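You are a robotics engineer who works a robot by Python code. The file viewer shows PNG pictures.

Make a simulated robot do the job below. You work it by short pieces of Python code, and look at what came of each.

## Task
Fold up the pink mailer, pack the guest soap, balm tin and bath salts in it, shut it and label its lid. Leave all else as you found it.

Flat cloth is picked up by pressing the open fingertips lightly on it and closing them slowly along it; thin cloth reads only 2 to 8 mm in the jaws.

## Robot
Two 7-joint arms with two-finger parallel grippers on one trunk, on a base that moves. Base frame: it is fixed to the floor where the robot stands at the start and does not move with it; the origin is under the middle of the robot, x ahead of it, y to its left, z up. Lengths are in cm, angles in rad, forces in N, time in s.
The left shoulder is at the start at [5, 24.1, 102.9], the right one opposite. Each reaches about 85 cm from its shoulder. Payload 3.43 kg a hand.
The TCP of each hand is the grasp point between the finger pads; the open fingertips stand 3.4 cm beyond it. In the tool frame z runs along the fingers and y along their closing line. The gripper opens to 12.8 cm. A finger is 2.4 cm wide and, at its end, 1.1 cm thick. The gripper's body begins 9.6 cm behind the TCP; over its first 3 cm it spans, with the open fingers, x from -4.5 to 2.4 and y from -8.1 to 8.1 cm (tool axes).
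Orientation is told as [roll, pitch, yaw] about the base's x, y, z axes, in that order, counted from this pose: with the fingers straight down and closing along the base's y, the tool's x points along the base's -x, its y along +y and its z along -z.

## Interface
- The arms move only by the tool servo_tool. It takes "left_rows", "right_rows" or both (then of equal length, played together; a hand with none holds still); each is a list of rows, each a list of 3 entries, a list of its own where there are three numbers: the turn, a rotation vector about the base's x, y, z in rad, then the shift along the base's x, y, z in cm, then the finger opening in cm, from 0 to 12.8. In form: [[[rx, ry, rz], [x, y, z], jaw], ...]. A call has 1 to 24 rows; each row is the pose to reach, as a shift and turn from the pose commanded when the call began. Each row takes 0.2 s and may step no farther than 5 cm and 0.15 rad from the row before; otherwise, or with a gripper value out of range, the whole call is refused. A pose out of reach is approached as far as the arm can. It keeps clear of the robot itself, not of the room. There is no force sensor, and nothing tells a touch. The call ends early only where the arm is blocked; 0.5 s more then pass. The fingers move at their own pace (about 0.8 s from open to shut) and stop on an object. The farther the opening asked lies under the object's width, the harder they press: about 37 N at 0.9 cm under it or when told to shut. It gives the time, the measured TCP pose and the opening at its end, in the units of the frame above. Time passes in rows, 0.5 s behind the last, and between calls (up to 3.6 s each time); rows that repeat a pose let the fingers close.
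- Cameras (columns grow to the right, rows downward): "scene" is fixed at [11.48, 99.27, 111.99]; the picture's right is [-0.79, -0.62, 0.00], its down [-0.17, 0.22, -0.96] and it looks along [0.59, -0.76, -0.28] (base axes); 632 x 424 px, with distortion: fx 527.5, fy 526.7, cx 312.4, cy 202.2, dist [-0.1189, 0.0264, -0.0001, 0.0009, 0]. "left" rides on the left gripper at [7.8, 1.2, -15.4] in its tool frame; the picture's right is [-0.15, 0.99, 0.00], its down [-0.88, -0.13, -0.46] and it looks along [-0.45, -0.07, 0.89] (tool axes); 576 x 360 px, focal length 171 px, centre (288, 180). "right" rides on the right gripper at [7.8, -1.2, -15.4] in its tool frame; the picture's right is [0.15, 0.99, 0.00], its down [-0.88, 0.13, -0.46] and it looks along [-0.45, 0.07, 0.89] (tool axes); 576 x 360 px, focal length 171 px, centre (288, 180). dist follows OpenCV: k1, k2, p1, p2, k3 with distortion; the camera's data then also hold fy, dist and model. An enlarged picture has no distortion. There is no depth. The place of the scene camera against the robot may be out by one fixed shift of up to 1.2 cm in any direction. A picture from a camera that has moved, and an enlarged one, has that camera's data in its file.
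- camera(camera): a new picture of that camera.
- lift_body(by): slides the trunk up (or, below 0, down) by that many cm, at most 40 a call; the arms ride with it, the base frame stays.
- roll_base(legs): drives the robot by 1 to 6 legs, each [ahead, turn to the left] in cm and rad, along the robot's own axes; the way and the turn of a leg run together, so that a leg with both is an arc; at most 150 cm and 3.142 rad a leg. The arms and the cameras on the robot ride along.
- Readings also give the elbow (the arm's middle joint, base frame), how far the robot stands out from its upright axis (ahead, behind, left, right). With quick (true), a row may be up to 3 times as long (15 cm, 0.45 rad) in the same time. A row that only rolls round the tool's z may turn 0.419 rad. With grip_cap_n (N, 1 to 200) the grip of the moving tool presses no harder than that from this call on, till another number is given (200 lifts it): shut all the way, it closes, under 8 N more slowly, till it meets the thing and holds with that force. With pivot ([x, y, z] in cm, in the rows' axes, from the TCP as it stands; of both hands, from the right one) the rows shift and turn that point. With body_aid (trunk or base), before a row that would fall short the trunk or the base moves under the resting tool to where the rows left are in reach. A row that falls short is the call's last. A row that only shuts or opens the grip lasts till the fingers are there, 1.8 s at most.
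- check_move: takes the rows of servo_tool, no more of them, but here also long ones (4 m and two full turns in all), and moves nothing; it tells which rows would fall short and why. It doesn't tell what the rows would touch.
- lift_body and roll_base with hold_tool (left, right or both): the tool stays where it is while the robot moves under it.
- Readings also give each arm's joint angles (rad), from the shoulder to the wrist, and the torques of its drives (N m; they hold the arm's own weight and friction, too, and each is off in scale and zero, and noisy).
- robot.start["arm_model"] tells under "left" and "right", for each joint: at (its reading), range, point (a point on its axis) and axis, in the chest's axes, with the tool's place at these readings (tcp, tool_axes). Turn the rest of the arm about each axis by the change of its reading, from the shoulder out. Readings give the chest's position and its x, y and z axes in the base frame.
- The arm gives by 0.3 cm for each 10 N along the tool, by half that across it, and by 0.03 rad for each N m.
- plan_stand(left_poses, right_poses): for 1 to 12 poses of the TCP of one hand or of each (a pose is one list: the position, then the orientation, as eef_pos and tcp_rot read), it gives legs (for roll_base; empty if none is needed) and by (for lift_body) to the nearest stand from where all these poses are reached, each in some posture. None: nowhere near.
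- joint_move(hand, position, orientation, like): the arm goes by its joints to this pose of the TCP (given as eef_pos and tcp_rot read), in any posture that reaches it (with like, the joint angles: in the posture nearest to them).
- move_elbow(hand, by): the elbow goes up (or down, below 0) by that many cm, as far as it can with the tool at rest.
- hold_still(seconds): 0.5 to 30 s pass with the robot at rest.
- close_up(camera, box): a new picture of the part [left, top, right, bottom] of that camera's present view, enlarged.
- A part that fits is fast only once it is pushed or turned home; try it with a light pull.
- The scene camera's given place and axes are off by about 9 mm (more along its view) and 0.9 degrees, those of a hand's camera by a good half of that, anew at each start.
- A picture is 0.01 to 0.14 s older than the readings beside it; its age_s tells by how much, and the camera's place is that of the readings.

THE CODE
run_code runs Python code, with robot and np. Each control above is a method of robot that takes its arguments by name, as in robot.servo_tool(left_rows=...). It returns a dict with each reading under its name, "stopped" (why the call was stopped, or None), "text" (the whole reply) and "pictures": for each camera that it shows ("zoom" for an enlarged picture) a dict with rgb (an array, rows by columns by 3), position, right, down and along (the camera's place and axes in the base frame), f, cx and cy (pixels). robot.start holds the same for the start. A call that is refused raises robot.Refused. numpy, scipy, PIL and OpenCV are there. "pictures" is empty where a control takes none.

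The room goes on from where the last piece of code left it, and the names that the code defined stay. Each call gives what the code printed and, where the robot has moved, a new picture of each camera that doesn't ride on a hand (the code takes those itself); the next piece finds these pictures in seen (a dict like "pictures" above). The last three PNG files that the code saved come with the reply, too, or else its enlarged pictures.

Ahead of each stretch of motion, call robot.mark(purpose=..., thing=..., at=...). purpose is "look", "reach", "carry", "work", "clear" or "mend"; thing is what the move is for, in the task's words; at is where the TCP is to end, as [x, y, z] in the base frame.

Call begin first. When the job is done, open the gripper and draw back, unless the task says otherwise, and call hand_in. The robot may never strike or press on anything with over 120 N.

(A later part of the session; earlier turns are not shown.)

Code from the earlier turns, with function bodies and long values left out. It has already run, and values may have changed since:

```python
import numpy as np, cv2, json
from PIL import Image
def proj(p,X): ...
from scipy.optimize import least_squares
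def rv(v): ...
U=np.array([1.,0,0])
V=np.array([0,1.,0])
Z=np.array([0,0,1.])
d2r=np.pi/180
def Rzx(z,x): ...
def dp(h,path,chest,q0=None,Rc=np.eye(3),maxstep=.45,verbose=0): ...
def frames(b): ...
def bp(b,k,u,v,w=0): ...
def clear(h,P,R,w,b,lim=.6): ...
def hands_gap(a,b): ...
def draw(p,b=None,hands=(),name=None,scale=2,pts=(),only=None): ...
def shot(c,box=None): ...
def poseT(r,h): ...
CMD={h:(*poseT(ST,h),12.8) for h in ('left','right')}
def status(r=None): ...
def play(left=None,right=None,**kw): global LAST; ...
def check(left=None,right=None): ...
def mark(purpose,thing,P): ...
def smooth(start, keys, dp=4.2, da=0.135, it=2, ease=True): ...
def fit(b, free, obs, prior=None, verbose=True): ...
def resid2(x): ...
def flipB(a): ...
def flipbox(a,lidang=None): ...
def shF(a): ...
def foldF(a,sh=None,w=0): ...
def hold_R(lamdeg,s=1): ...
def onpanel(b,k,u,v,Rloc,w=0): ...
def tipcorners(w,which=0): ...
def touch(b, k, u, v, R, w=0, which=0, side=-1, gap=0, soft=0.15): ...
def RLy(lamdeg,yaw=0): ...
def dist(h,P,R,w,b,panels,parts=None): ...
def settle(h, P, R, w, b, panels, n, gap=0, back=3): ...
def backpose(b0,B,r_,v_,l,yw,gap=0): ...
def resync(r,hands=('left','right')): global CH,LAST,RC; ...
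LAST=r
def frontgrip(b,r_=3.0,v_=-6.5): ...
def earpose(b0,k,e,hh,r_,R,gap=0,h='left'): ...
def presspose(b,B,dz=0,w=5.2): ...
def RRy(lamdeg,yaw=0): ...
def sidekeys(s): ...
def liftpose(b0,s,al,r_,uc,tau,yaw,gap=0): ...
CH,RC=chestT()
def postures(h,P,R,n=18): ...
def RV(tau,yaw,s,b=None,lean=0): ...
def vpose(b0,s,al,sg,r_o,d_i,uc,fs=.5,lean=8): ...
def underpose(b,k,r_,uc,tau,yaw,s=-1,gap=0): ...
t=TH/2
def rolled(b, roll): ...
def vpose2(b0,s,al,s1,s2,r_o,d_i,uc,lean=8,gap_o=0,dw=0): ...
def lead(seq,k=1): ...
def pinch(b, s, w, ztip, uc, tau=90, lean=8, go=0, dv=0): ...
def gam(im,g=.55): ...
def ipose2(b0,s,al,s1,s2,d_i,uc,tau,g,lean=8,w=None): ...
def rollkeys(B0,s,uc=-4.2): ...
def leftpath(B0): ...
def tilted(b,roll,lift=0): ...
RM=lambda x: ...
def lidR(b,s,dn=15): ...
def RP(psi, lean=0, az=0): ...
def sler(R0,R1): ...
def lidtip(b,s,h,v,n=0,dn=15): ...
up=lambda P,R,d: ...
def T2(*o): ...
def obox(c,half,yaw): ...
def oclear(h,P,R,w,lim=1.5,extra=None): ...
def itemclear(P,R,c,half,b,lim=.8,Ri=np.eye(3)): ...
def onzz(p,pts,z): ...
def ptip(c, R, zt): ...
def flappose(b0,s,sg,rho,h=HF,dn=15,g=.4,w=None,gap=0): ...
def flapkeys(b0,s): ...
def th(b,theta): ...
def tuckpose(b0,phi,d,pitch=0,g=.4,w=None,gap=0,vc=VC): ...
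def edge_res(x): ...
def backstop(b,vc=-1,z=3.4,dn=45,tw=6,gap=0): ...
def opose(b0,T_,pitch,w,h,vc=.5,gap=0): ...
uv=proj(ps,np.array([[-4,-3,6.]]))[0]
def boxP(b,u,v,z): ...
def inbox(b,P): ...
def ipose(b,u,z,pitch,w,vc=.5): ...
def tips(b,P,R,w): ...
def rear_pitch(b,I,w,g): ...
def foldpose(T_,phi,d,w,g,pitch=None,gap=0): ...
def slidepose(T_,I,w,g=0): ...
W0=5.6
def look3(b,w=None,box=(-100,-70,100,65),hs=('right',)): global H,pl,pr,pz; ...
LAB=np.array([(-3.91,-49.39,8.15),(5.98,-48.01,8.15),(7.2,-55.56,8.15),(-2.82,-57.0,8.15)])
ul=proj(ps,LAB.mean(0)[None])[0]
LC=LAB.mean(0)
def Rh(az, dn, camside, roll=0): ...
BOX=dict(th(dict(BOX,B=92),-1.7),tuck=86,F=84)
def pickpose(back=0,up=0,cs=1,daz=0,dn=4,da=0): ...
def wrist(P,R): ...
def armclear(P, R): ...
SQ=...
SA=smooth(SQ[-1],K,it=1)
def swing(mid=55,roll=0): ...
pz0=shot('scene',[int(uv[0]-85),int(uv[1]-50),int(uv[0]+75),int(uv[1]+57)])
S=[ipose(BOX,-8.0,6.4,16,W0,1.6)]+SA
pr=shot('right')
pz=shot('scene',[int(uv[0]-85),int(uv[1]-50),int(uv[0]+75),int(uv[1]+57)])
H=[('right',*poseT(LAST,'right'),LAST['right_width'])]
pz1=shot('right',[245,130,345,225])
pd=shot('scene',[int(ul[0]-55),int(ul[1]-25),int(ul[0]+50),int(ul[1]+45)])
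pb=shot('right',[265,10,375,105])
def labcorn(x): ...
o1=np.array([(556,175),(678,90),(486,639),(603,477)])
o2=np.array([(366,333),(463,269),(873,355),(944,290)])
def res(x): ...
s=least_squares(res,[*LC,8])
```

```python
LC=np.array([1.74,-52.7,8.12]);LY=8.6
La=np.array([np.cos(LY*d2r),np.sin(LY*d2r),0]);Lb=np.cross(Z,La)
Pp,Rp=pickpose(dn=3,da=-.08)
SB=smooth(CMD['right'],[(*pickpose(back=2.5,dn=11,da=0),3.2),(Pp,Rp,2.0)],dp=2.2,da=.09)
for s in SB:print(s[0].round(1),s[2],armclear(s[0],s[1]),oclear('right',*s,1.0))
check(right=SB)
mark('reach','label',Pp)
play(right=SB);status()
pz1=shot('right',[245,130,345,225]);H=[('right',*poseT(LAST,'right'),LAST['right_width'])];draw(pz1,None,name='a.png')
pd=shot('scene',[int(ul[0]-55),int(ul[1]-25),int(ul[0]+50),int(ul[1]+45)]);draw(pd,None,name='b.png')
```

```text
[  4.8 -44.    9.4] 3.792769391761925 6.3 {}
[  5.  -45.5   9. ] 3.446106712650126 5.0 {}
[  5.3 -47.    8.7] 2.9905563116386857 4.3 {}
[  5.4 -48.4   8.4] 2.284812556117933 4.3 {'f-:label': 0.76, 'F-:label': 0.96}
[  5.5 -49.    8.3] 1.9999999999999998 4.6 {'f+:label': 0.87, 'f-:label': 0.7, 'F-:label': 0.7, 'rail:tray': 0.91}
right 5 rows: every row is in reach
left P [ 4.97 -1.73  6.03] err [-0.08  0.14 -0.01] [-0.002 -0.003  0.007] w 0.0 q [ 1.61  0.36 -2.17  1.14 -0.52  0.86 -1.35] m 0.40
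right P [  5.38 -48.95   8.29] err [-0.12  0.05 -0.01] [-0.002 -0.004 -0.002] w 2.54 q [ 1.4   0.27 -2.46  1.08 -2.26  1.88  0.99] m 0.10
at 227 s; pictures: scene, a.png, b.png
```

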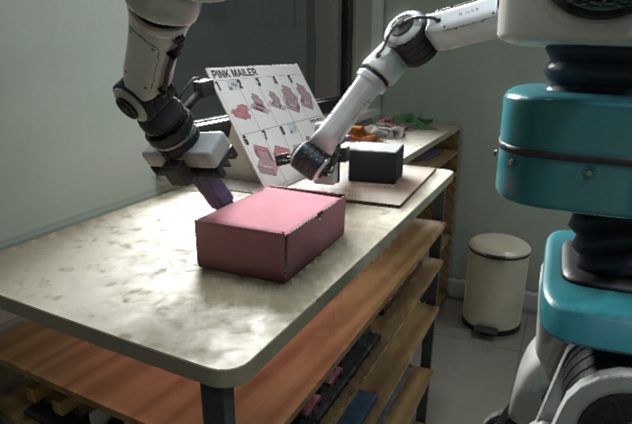

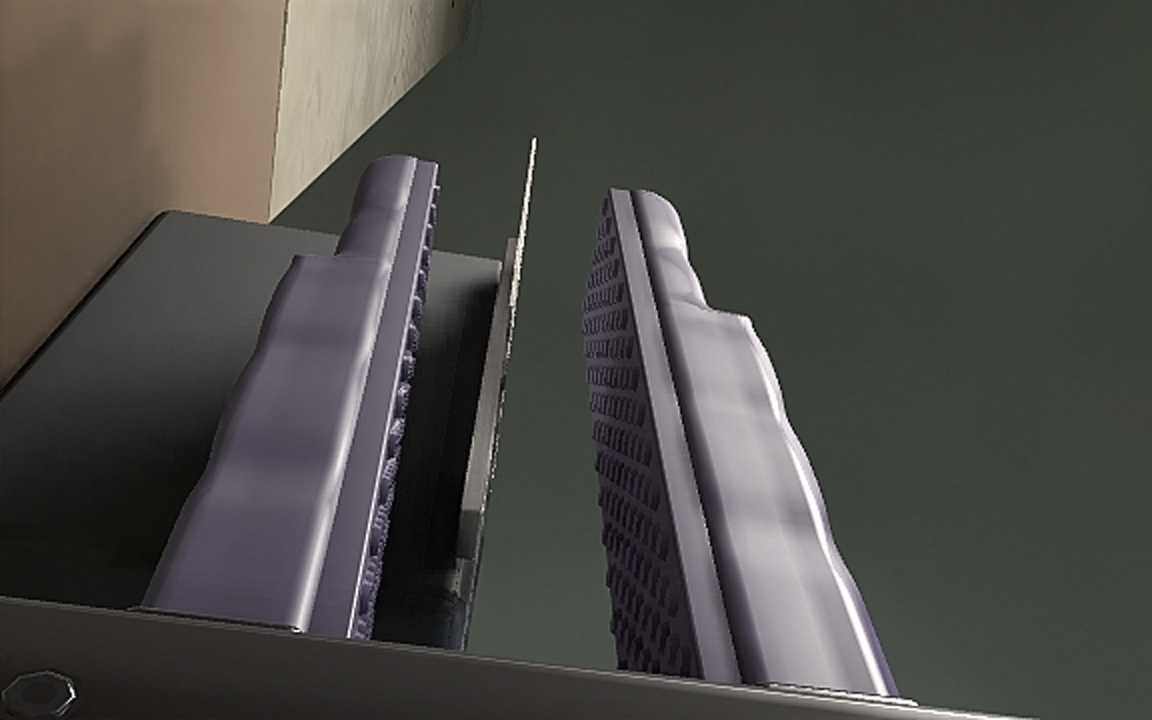

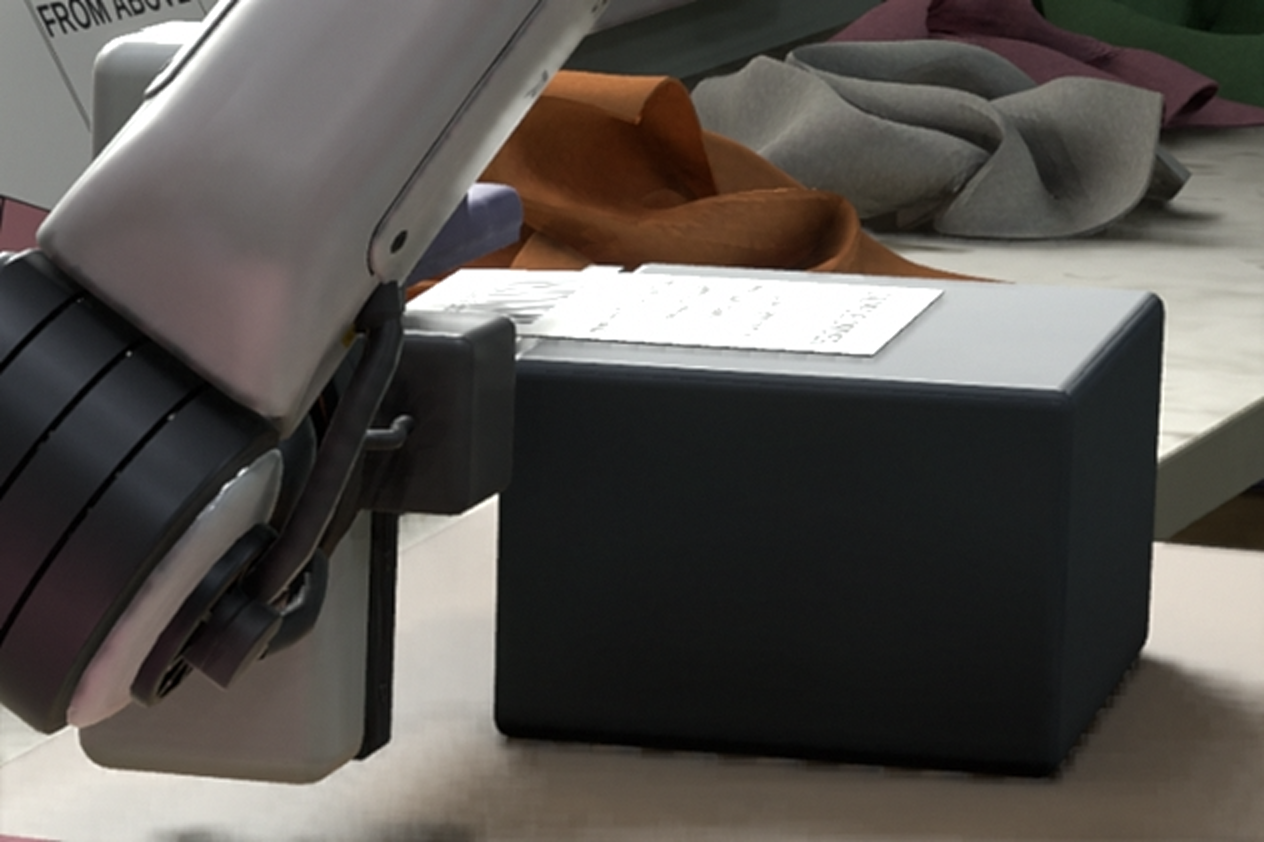

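```python
mark('reach','label',Pp)
play(right=[(Pp,Rp,0)]);status()
pz0=shot('right',[245,130,345,225]);draw(pz0,None,name='c.png')
if LAST['right_width']<.5:
    S=[(Pp+Z*.4+La*.1,Rp,0),(Pp+Z*1.0+La*.25,Rp,0),(Pp+Z*1.8+La*.4,Rp,0)]
    mark('carry','label: peel it off the dispenser',S[-1][0])
    play(right=S);status()
pz1=shot('right',[245,130,345,225]);draw(pz1,None,name='a.png')
pd=shot('scene',[int(ul[0]-55),int(ul[1]-25),int(ul[0]+50),int(ul[1]+45)]);draw(pd,None,name='b.png')
```

```text
left P [ 4.96 -1.72  6.02] err [-0.08  0.16 -0.02] [-0.003 -0.001  0.004] w 0.0 q [ 1.61  0.36 -2.17  1.14 -0.52  0.86 -1.35] m 0.40
right P [  5.48 -48.91   8.48] err [-0.01  0.09  0.18] [-0.019 -0.007 -0.003] w 0.03 q [ 1.4   0.26 -2.47  1.07 -2.27  1.89  0.99] m 0.10
left P [ 4.95 -1.75  6.03] err [-0.09  0.13 -0.01] [-0.003 -0.001  0.004] w 0.0 q [ 1.61  0.36 -2.17  1.14 -0.52  0.86 -1.35] m 0.40
right P [  5.95 -48.98  10.09] err [ 0.06 -0.04 -0.01] [ 0.001  0.001 -0.003] w 0.04 q [ 1.45  0.28 -2.46  1.12 -2.26  1.89  0.97] m 0.11
at 228 s; pictures: scene, c.png, a.png, b.png
```

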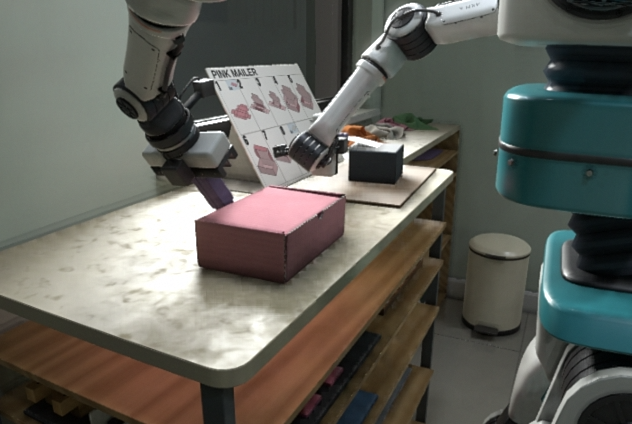

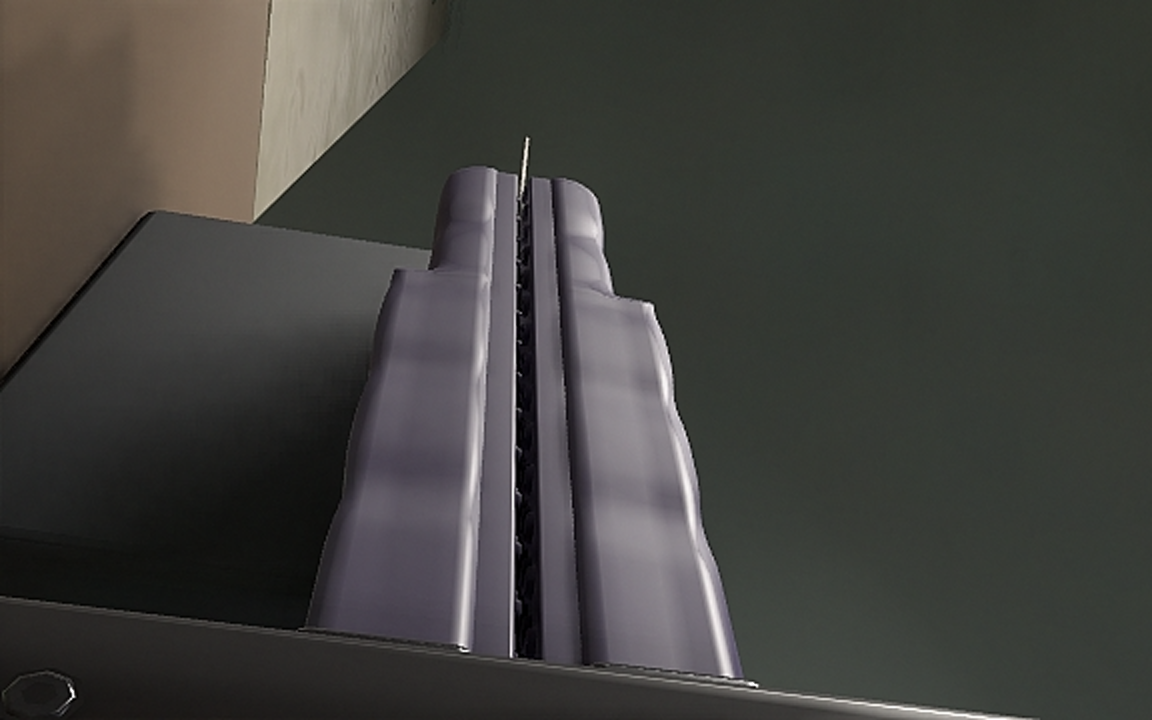

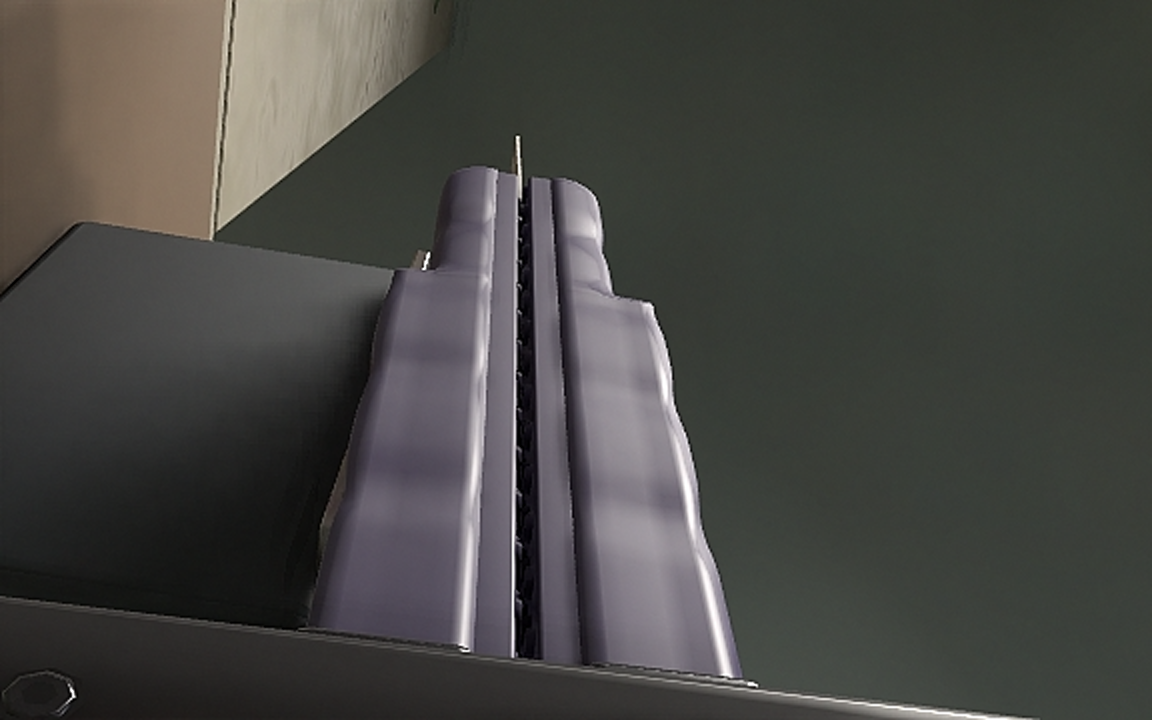

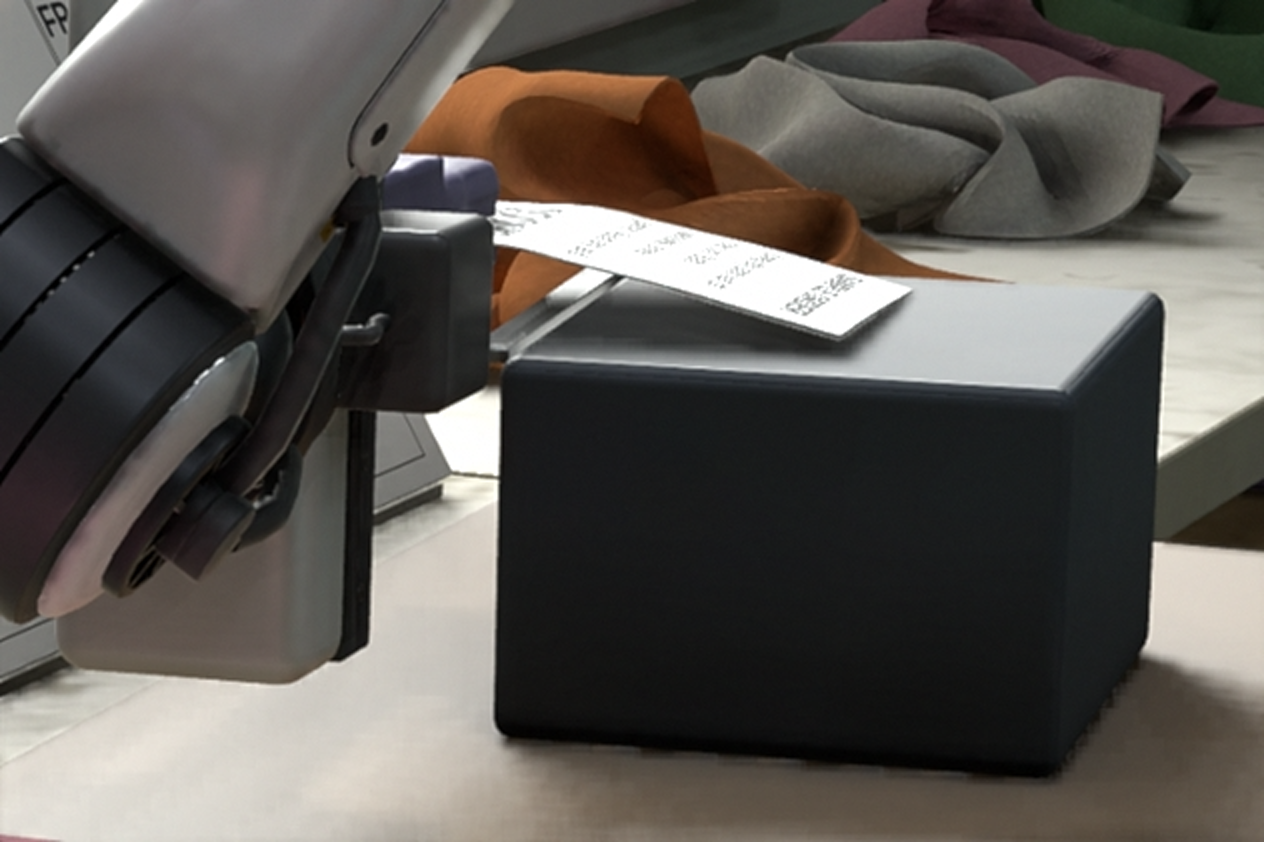

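```python
H=[(h,*poseT(LAST,h),LAST[h+'_width']) for h in ('left','right')]
pw=shot('scene',[255,95,405,195]);draw(pw,None,H,name='a.png')
pw2=shot('scene',[95,50,290,215]);draw(pw2,None,H,name='b.png')
pl=shot('left');draw(pl,None,H[1:],name='c.png')
```

```text
at 228 s; pictures: a.png, b.png, c.png
```

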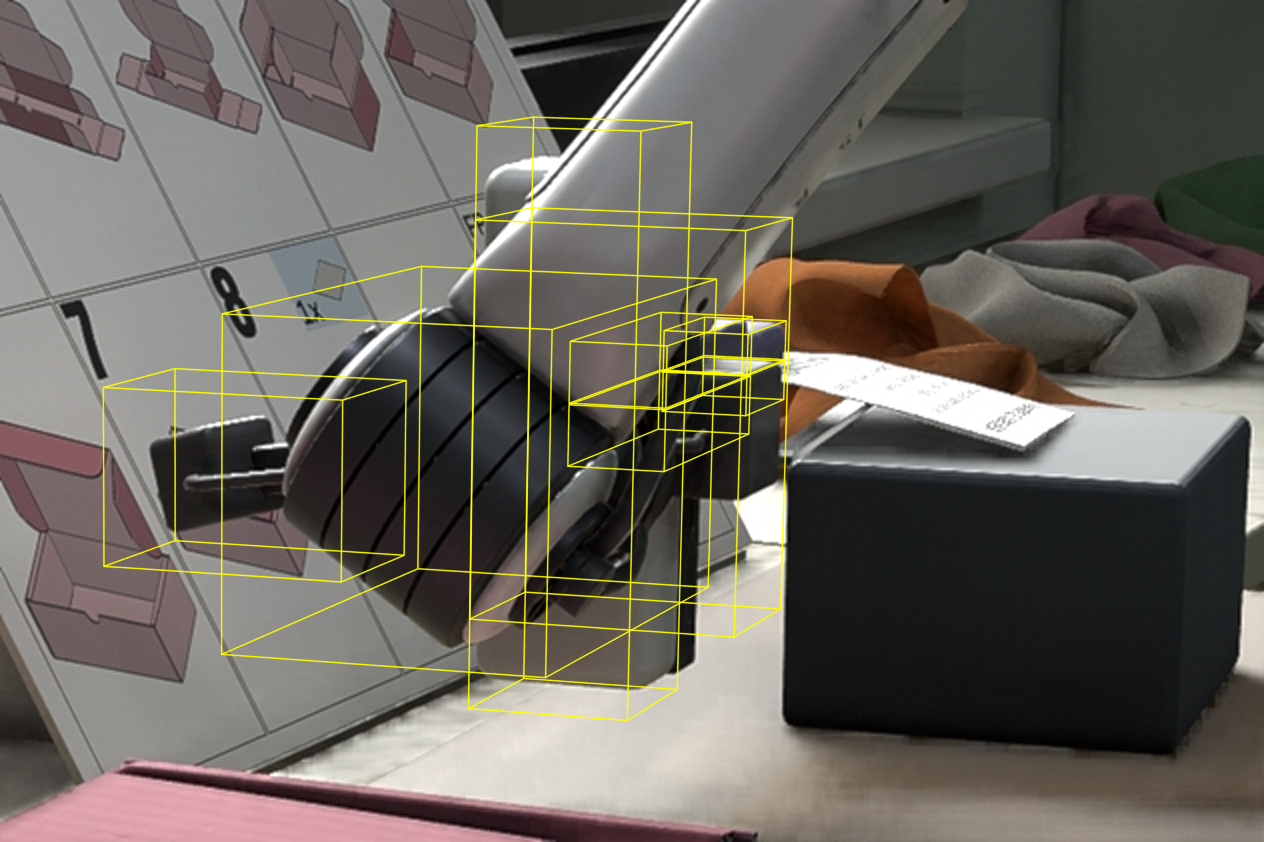

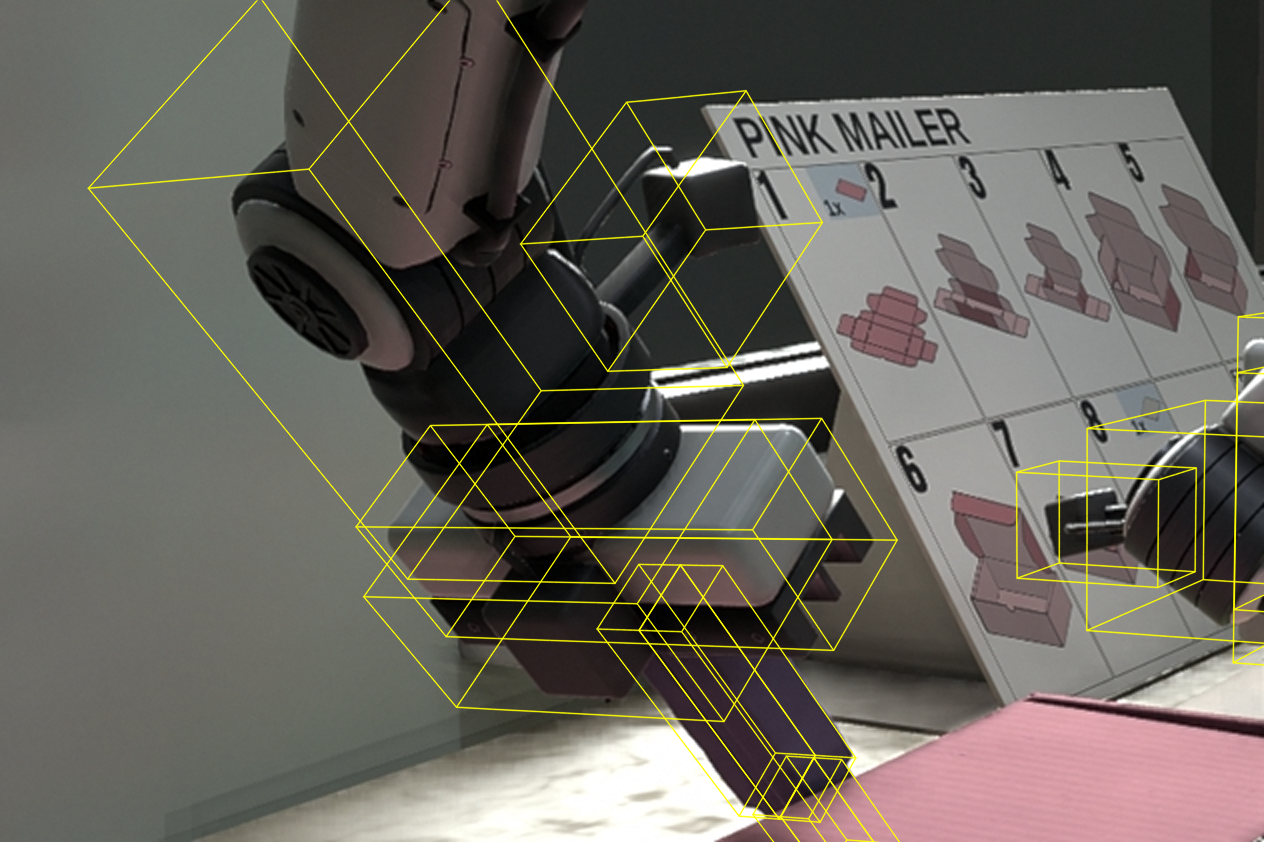

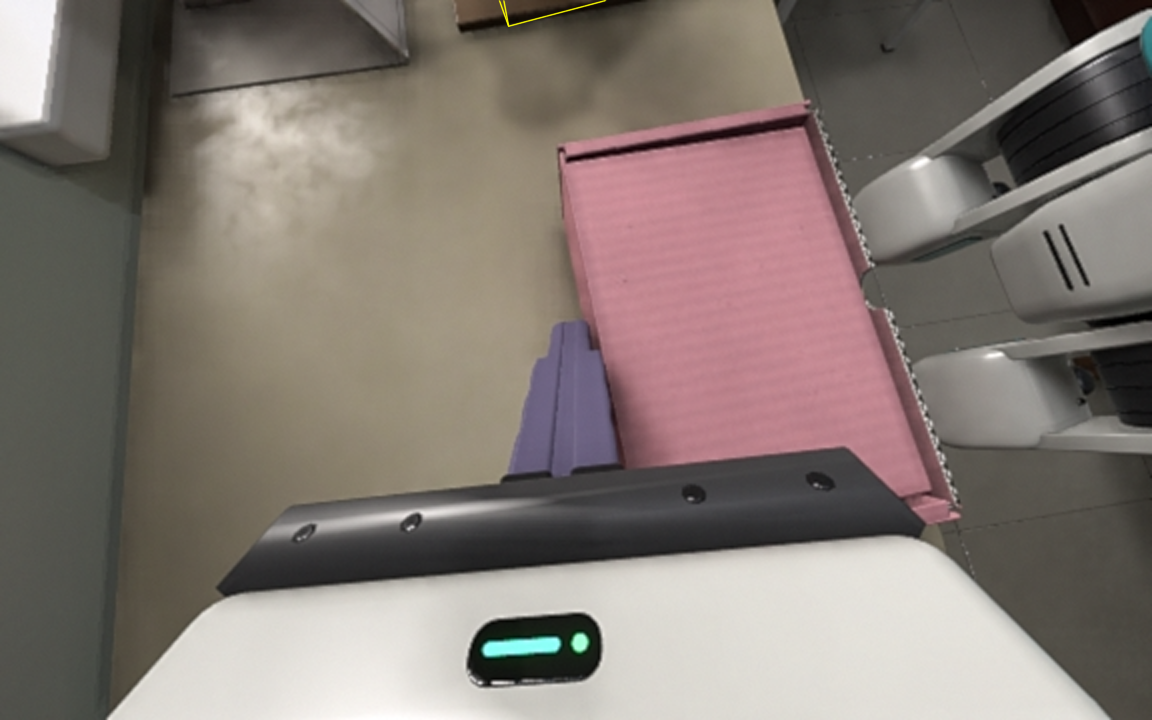

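```python
obs=[(pz,2,[('oL',7.1,17.75,-t,20,446),('oL',-7.1,17.75,-t,724,552),('oR',-7.1,-17.75,-t,1198,244),('oR',7.1,-17.75,-t,610,177),('F',-13.85,10.45,0,745,556),('F',-13.85,-10.45,0,1203,256),('lid',27.3,-9.7,-t,1164,271),('lid',13.85,-9.7,-t,606,189)]),
     (pl,2,[('oR',7.1,-17.75,-t,559,147),('oR',-7.1,-17.75,-t,808,101),('oL',-7.1,17.75,-t,961,516),('lid',27.3,-9.7,-t,805,124),('lid',13.85,-9.7,-t,567,161)])]
BOX=fit(BOX,['u','v','yaw','lid','F','B'],obs);print(180-BOX['B']-BOX['lid'])
def lidP(a,b_,h=0,bx=None): return bp(bx or BOX,'lid',13.85+6.725-a,b_,-t-h)   # a: +u from lid centre
print(lidP(0,0),lidP(5.05,-1.95),lidP(-5.05,-1.95))
Y=BOX['yaw']
Rpl=Rh(90+Y,1,1)
def labpts(P,R,droop=30):
    # corners of the held label in T
    h=[P+R@np.array([-2.4,0,z]) for z in (-.7,6.9)];g=[P+R@np.array([.8,0,z]) for z in (-.7,6.9)]
    up=R[:,1]*np.sign(R[2,1]);d=-R[:,0]*np.cos(droop*d2r)-up*np.sin(droop*d2r)
    return np.array(g+h+[x+6.9*d for x in h])
Phov=lidP(-4.0,-1.95,7.0)-3.1*Rpl[:,2]
P0=CMD['right'][0]
def swing(mid,um=4,z=20):
    K=[(P0+Z*4+La*.5,Rh(-81,9,1),0),(np.array([7,-45,18.]),Rh(-68,27,1),0),(np.array([um+2,-37,z]),Rh(-40,mid*.85,1),0),(np.array([um,-28,z]),Rh(2,mid,1),0),(np.array([um*.4-3.5,-19,z-1]),Rh(50,mid*.7,1),0),(Phov+np.array([.5,-3,2]),Rh(84,14,1),0),(Phov,Rh(90+Y,4,1),0)]
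    return smooth(CMD['right'],K,da=.145)
q0=np.array(LAST['right_joint angles'])
for mid,um in ((45,6),(50,4),(55,4),(55,7),(62,5)):
    SW=swing(mid,um);res,qq=dp('right',[(s[0],s[1]) for s in SW],CH,q0,RC,verbose=3 if (mid,um)==(55,4) else 0);print(mid,um,len(SW),res);check(right=SW)
def lpress(a,b_,h,dn=66):
    R=Rzx(-(rv(Z*Y*d2r)@U)*np.cos(dn*d2r)-Z*np.sin(dn*d2r),-(rv(Z*Y*d2r)@V))
    # lowest edge of the closed fingertips at lid point (a,b_), h above it
    low=R[:,1]*(-1.1*np.sign(R[2,1]))
    return lidP(a,b_,h)-low-3.4*R[:,2],R,0
print(CMD['left'][1].round(2),lpress(4.3,-1.95,0)[1].round(2))
```

```text
{'u': -3.43, 'v': -3.02, 'yaw': 2.0, 'lid': 90.08, 'F': 86.57, 'B': 92.34} rms cm 0.133 max 0.32
-2.420320323346914
[-3.48868154 -3.02527753  6.89011187] [ 1.62164661 -4.79842889  7.10337336] [-8.46322539 -5.14976168  6.67685039]
45 6 26 ('ok', 0.08, 6.1)
right 26 rows: every row is in reach
50 4 26 ('ok', 0.12, 6.0)
right 26 rows: every row is in reach
0 [ 1.52  0.32 -2.44  1.22 -2.24  1.86  0.96] [ 35. -33.  -3.]
3 [ 1.8   0.55 -2.29  1.66 -2.23  1.73  0.8 ] [ 32. -39.   5.]
6 [ 1.91  0.72 -2.17  1.91 -2.21  1.54  0.54] [ 28. -43.   7.]
9 [ 1.94  0.84 -2.1   2.04 -2.18  1.34  0.21] [ 26. -46.   7.]
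12 [ 2.02  0.89 -2.15  2.1  -2.1   1.07 -0.14] [ 24. -47.   8.]
15 [ 2.07  0.98 -2.27  2.22 -2.23  0.74 -0.36] [ 22. -49.   8.]
18 [ 2.07  1.04 -2.38  2.24 -2.35  0.38 -0.63] [ 21. -50.   7.]
21 [ 1.87  1.04 -2.37  2.12 -2.56 -0.09 -0.74] [ 22. -50.   4.]
24 [ 1.58  0.88 -2.27  1.86 -2.59 -0.58 -0.95] [ 26. -47.  -1.]
55 4 27 ('ok', 0.12, 6.1)
right 27 rows: every row is in reach
55 7 27 ('ok', 0.12, 6.1)
right 27 rows: every row is in reach
62 5 27 ('ok', 0.06, 6.7)
right 27 rows: every row is in reach
[[ 0.01 -1.   -0.09]
 [-0.81  0.04 -0.59]
 [ 0.59  0.08 -0.8 ]] [[ 0.03 -0.91 -0.41]
 [-1.   -0.03 -0.01]
 [-0.    0.41 -0.91]]
at 228 s; pictures: scene
```

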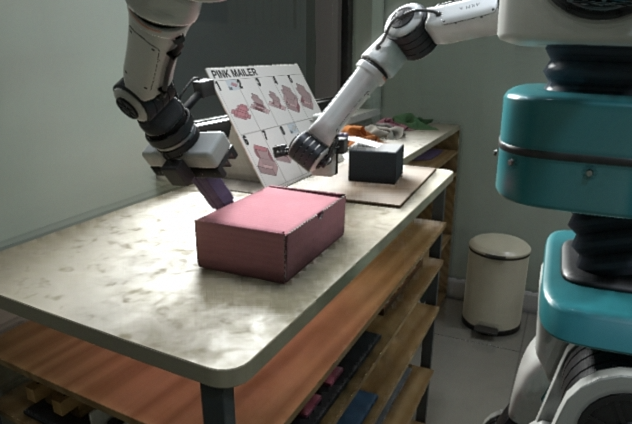

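```python
def lpress(a,b_,h,dn=66,w=0):
    Rb=rv(Z*Y*d2r);R=Rzx(-(Rb@V)*np.cos(dn*d2r)-Z*np.sin(dn*d2r),Z)
    return lidP(a,b_,h)+R[:,0]*1.2-3.4*R[:,2],R,w
Phov=lidP(-4.0,-1.95,8.5)-3.1*Rpl[:,2]
SW=swing(52,5)
Lh=lpress(8.4,-1.2,3.5,62)
SL=smooth(CMD['left'],[(CMD['left'][0]+U*.7+Z*1.0,CMD['left'][1],0),(CMD['left'][0]+U*.7+Z*4.5,sler(CMD['left'][1],Lh[1])(.5),0),Lh],dp=1.6,it=1)
SLL=[CMD['left']]*(len(SW)-len(SL)-8)+SL+[SL[-1]]*8
print(len(SW),len(SL),min(hands_gap(a,b_) for a,b_ in zip(SLL,SW)))
for s in SL:print(s[0].round(1),clear('left',*s,BOX,.6))
for s in SW[::2]:
    LP=labpts(s[0],s[1],60)
    print(s[0].round(1),oclear('right',*s,2),clear('right',*s,BOX,2),'lab zmin',LP[:,2].min().round(1),LP[4].round(1))
check(left=SL,right=SW)
print(dp('right',[(s[0],s[1]) for s in SW],CH,q0,RC)[0])
```

```text
26 7 9.2
[ 5.5 -1.9  6.8] {'f+:B': 0.54}
[ 5.7 -1.9  8.2] {}
[ 5.7 -1.9  9.7] {}
[ 5.6 -2.1 11.1] {}
[ 5.2 -2.7 12.5] {}
[ 4.9 -3.2 13.8] {}
[ 4.8 -3.4 14.3] {}
[  6.2 -48.7  12.6] {} {} lab zmin 5.8 [  0.2 -48.2   6.7]
[  6.8 -46.2  16.8] {} {} lab zmin 8.7 [  0.3 -45.3  11.5]
[  7.  -42.5  18.6] {} {} lab zmin 10.0 [ -0.  -42.3  14. ]
[  7.  -38.5  19.6] {} {} lab zmin 10.6 [ -0.3 -39.5  15.6]
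[  6.5 -34.8  20. ] {} {} lab zmin 10.9 [ -0.6 -37.5  16.4]
[  5.7 -31.3  20. ] {} {} lab zmin 10.9 [ -0.5 -35.9  16.7]
[  4.7 -27.9  19.9] {} {} lab zmin 10.8 [ -0.1 -34.   16.7]
[  2.7 -24.9  19.7] {} {} lab zmin 10.4 [  0.  -31.9  15.9]
[  0.6 -21.9  19.3] {} {} lab zmin 10.1 [  0.2 -29.2  15.2]
[ -1.6 -18.9  18.9] {} {} lab zmin 10.0 [  0.3 -25.8  14.4]
[ -3.9 -15.8  18.3] {} {} lab zmin 9.7 [ -0.2 -21.3  13.1]
[ -6.1 -12.6  17.5] {} {} lab zmin 9.6 [ -1.  -16.2  12. ]
[-7.5 -9.  15.8] {} {} lab zmin 9.0 [ -1.7 -10.4   9.9]
left 7 rows: every row is in reach
right 26 rows: every row is in reach
('ok', 0.12, 6.1)
at 228 s; pictures: scene
```

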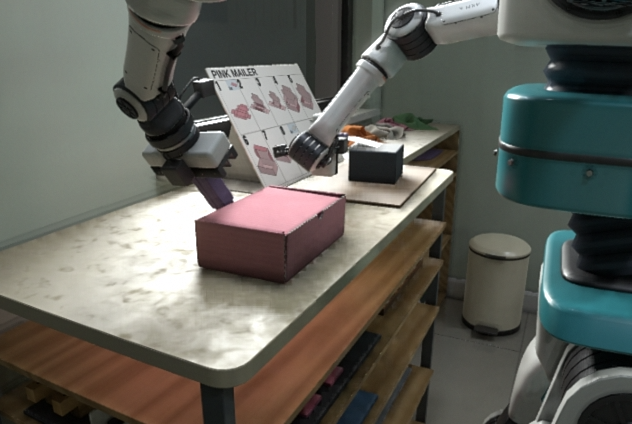

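```python
mark('carry','label',SW[-1][0])
play(right=SW[:3]);status()
pd=shot('scene',[int(ul[0]-55),int(ul[1]-50),int(ul[0]+50),int(ul[1]+20)]);draw(pd,None,name='c.png',pts=labpts(*CMD['right'][:2],20))
```

```text
left P [ 4.96 -1.74  6.02] err [-0.09  0.14 -0.02] [-0.002 -0.001  0.005] w 0.0 q [ 1.61  0.36 -2.17  1.14 -0.52  0.86 -1.35] m 0.40
right P [  6.78 -46.28  16.82] err [-0.03 -0.13  0.05] [ 0.002 -0.003  0.002] w 0.04 q [ 1.78  0.5  -2.35  1.58 -2.22  1.78  0.86] m 0.22
at 229 s; pictures: scene, c.png
```

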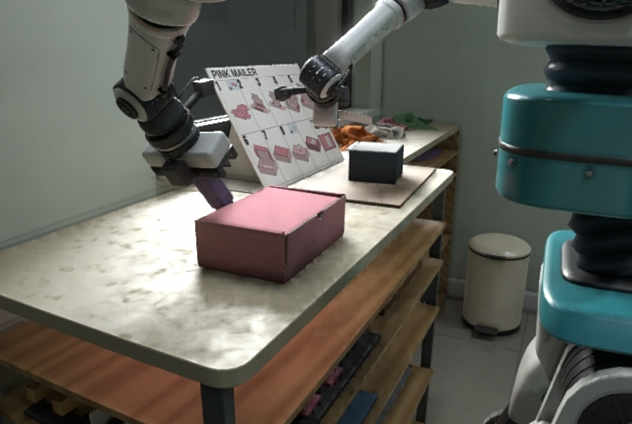

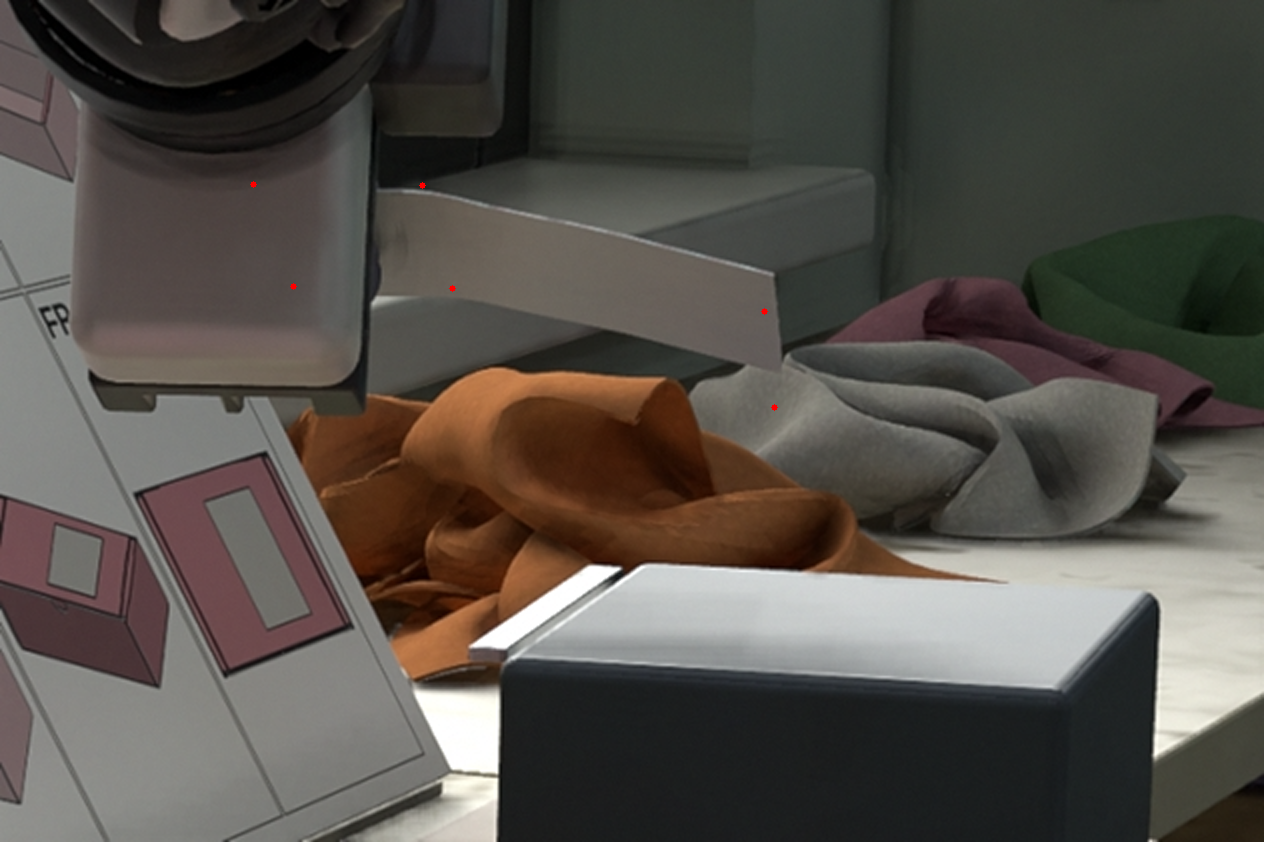

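```python
q0=np.array(LAST['right_joint angles'])
Phov=lidP(-4.2,-1.95,4.6)-3.1*Rpl[:,2]
mid,um,z=50,5,19.5
K=[(np.array([7,-38,z]),Rh(-42,mid*.85,1),0),(np.array([um,-28,z]),Rh(2,mid,1),0),(np.array([um*.4-3.5,-19,z-1.5]),Rh(50,mid*.7,1),0),(Phov+np.array([.5,-2.5,2.5]),Rh(84,13,1),0),(Phov,Rh(90+Y,2,1),0)]
SW=smooth(CMD['right'],K,da=.145)
SLL=[CMD['left']]*(len(SW)-len(SL)-6)+SL+[SL[-1]]*6
print(len(SW),min(hands_gap(a,b_) for a,b_ in zip(SLL,SW)),dp('right',[(s[0],s[1]) for s in SW],CH,q0,RC)[0])
ok=True
for s in SW:
    LP=labpts(s[0],s[1],20);c={**oclear('right',*s,1.5),**clear('right',*s,BOX,1.5)}
    if c or LP[:,2].min()<8.6:print(s[0].round(1),c,LP[:,2].min());ok=False
check(right=SW)
if ok:
    mark('carry','label',SW[-1][0])
    play(left=SLL,right=SW);status()
    pl=shot('left');pr=shot('right');pz=shot('scene',[int(uv[0]-75),int(uv[1]-60),int(uv[0]+75),int(uv[1]+40)])
    LP=labpts(*poseT(LAST,'right'),13);TG=[lidP(a,b_) for a in(-5.05,5.05) for b_ in (-5.76,1.86)]
    draw(pz,BOX,name='a.png',pts=list(LP)+TG,only=['lid']);draw(pr,BOX,name='b.png',pts=list(LP)+TG,only=['lid']);draw(pl,BOX,name='c.png',pts=list(LP)+TG,only=['lid'])
```

```text
24 8.7 ('ok', 0.23, 4.7)
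right 24 rows: every row is in reach
left P [ 4.77 -3.38 14.5 ] err [-0.    0.02  0.19] [-0.     0.002  0.   ] w 0.0 q [ 1.9   0.32 -2.24  1.36 -0.65  0.8  -1.  ] m 0.32
right P [-7.71 -8.24 11.39] err [-0.01 -0.02  0.03] [-0.002 -0.001  0.001] w 0.04 q [ 1.42  0.69 -2.28  1.6  -2.5  -0.9  -1.09] m 0.28
at 235 s; pictures: scene, a.png, b.png, c.png
```

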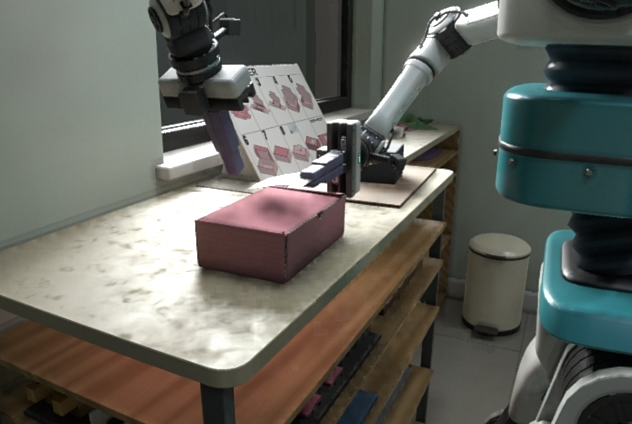

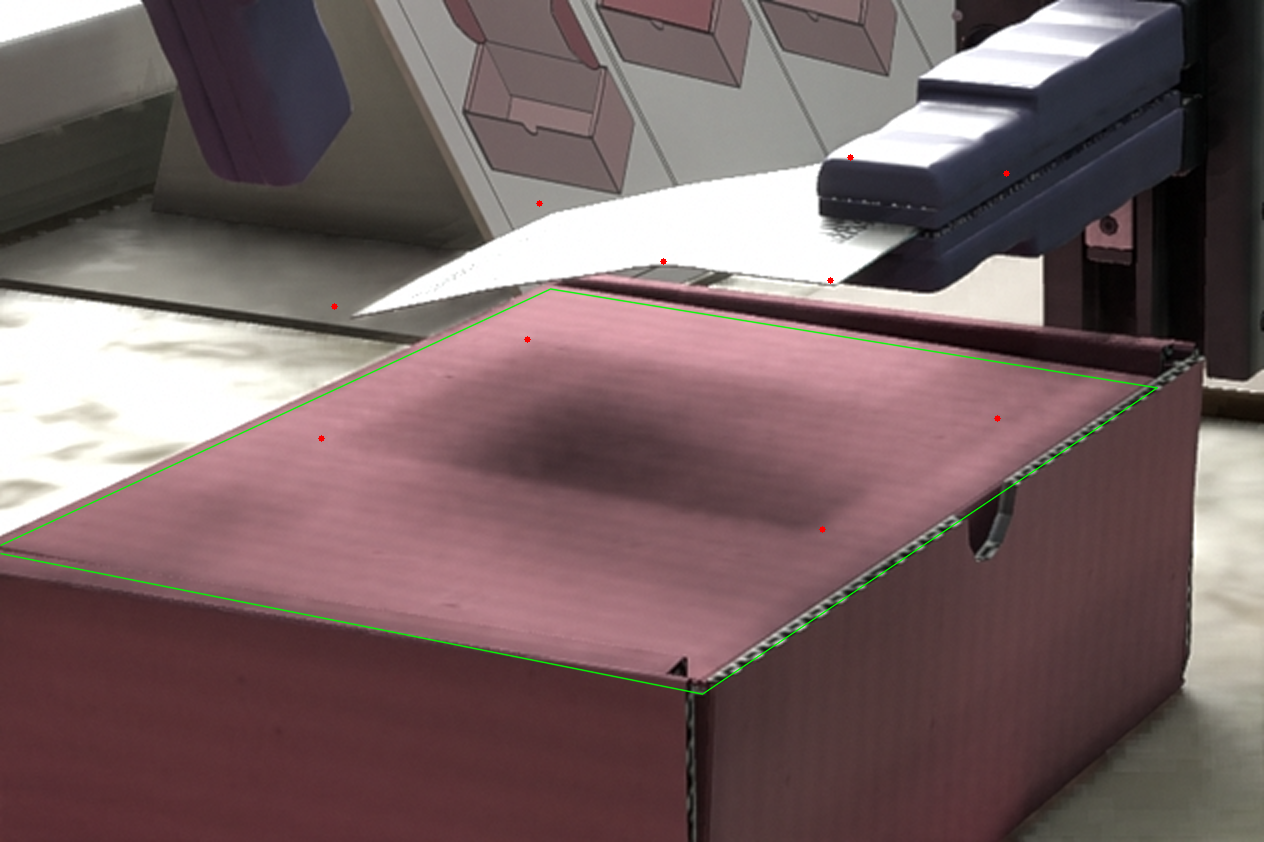

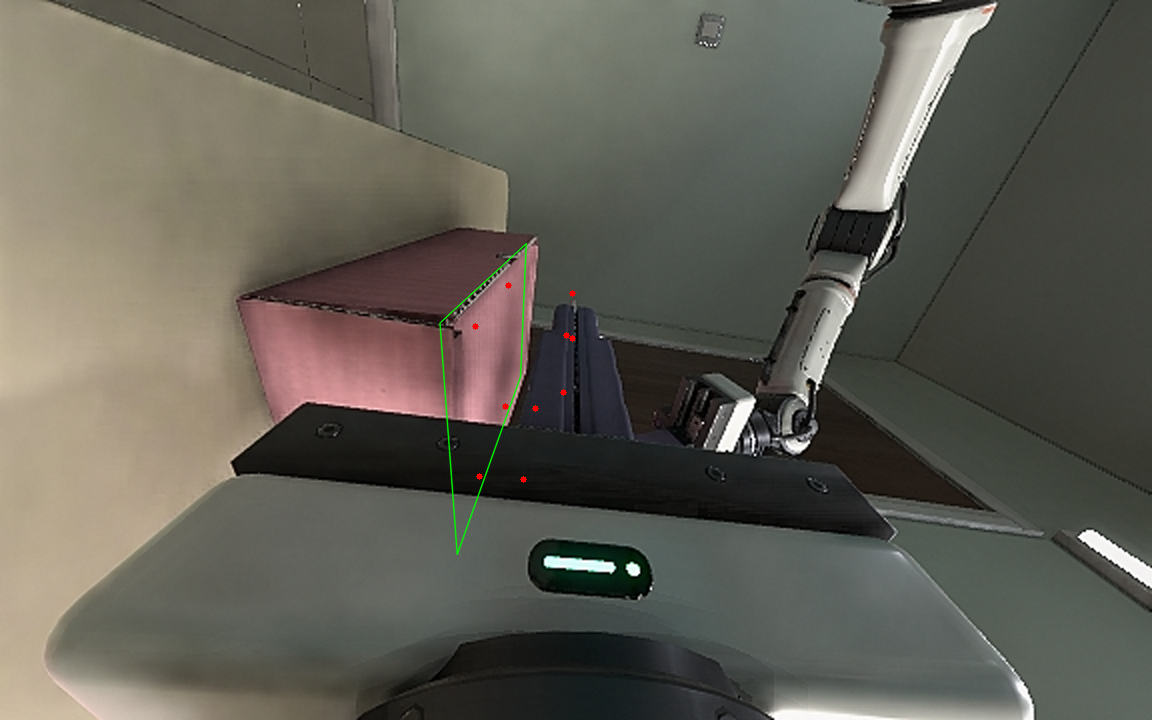

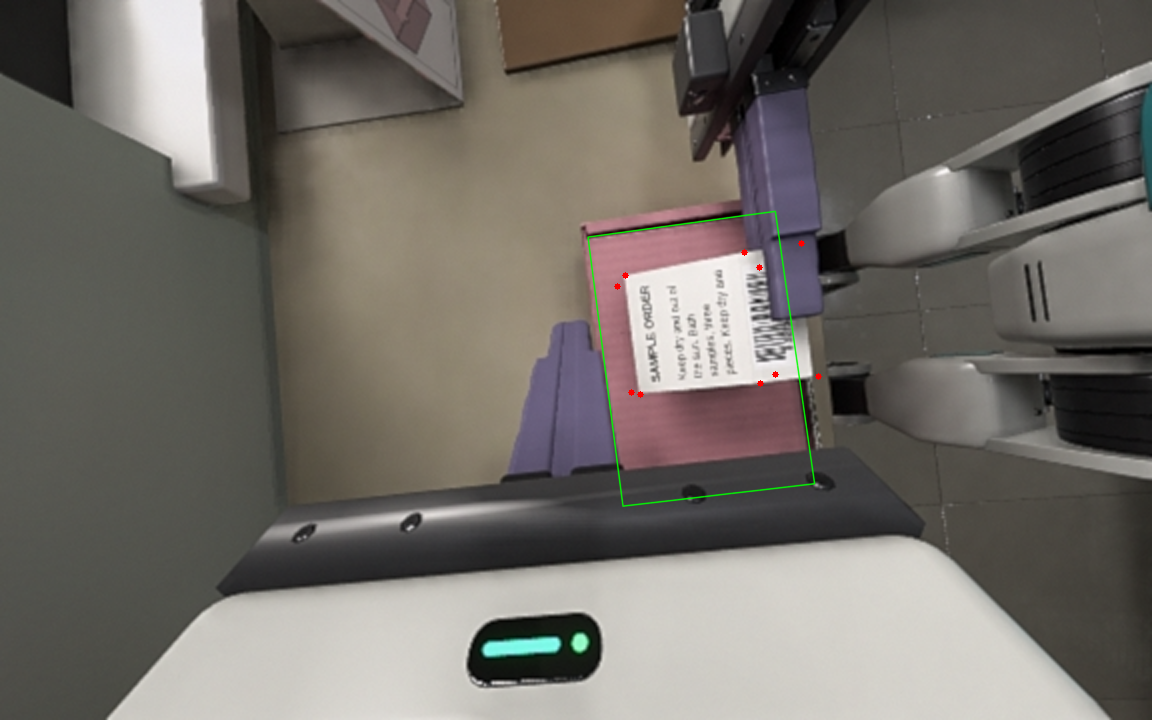

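```python
plz=shot('left',[268,92,440,240]);draw(plz,None,name='a.png');print(plz['rgb'].shape)
```

```text
(360, 576, 3)
at 235 s; pictures: a.png
```

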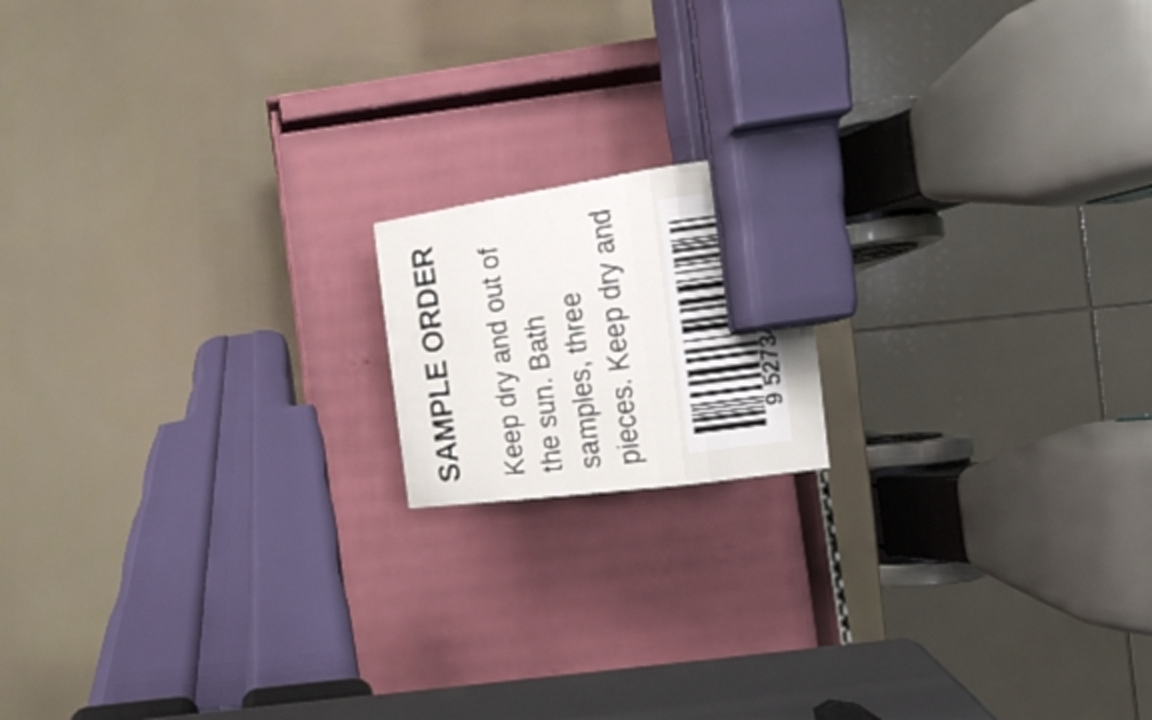

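```python
obs=[(pz,2,[('oL',-7.1,17.75,-t,688,680),('oR',-7.1,-17.75,-t,1195,345),('oR',7.1,-17.75,-t,558,277),('F',-13.85,10.45,0,708,684),('F',-13.85,-10.45,0,1201,356),('lid',13.85,-9.7,-t,555,289)]),
     (plz,2,[('oR',7.1,-17.75,-t,267,99),('lid',13.85,-9.7,-t,283,133)])]
BX=fit(BOX,['u','v','yaw','B'],obs)
def inlid(X,bx=None):
    R,t_=frames(bx or BOX)['lid'];l=(np.array(X)-t_)@R;return np.array([13.85+6.725-l[0],l[1],-l[2]-t]).round(2)
for n,a,b_ in [('free left',(409,508),(352,317)),('free right',(374,224),(551,213)),('hinge left',(672,485),(660,265)),('grip left',(828,469),(835,286))]:
    X,e=T2((plz,*a),(pz,*b_));print(n,X,e,inlid(X),inlid(X,BX))
# lid edges as the left camera sees them
for n,px in [('hinge right corner',(283,133)),('hinge edge',(296,345)),('right edge',(660,82)),('front edge',(795,480)),('front edge',(816,645))]:
    z=7.17 if 'hinge' in n else (6.62 if 'front' in n else 6.75)
    print(n,inlid(onzz(plz,[px],z)[0]))
```

```text
{'u': -3.51, 'v': -2.83, 'yaw': 2.1, 'B': 92.54} rms cm 0.065 max 0.13
free left [ 1.1  -1.26  9.36] [0.15, 0.15] [4.75 1.6  2.27] [4.86 1.4  2.27]
free right [ 1.36 -8.77  9.64] [0.1, 0.1] [ 4.76 -5.91  2.55] [ 4.86 -6.12  2.56]
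hinge left [-5.12 -1.45 10.91] [0.24, 0.24] [-1.4   1.63  4.08] [-1.29  1.44  4.11]
grip left [-8.65 -1.46 10.94] [0.15, 0.15] [-4.93  1.74  4.26] [-4.81  1.56  4.3 ]
hinge right corner [ 6.77 -9.53 -0.01]
hinge edge [ 7.19 -3.25 -0.02]
right edge [-4.29 -9.48  0.04]
front edge [-6.52  2.48  0.01]
front edge [-6.45  7.22  0.  ]
at 235 s; pictures: none, as the robot has not moved
```

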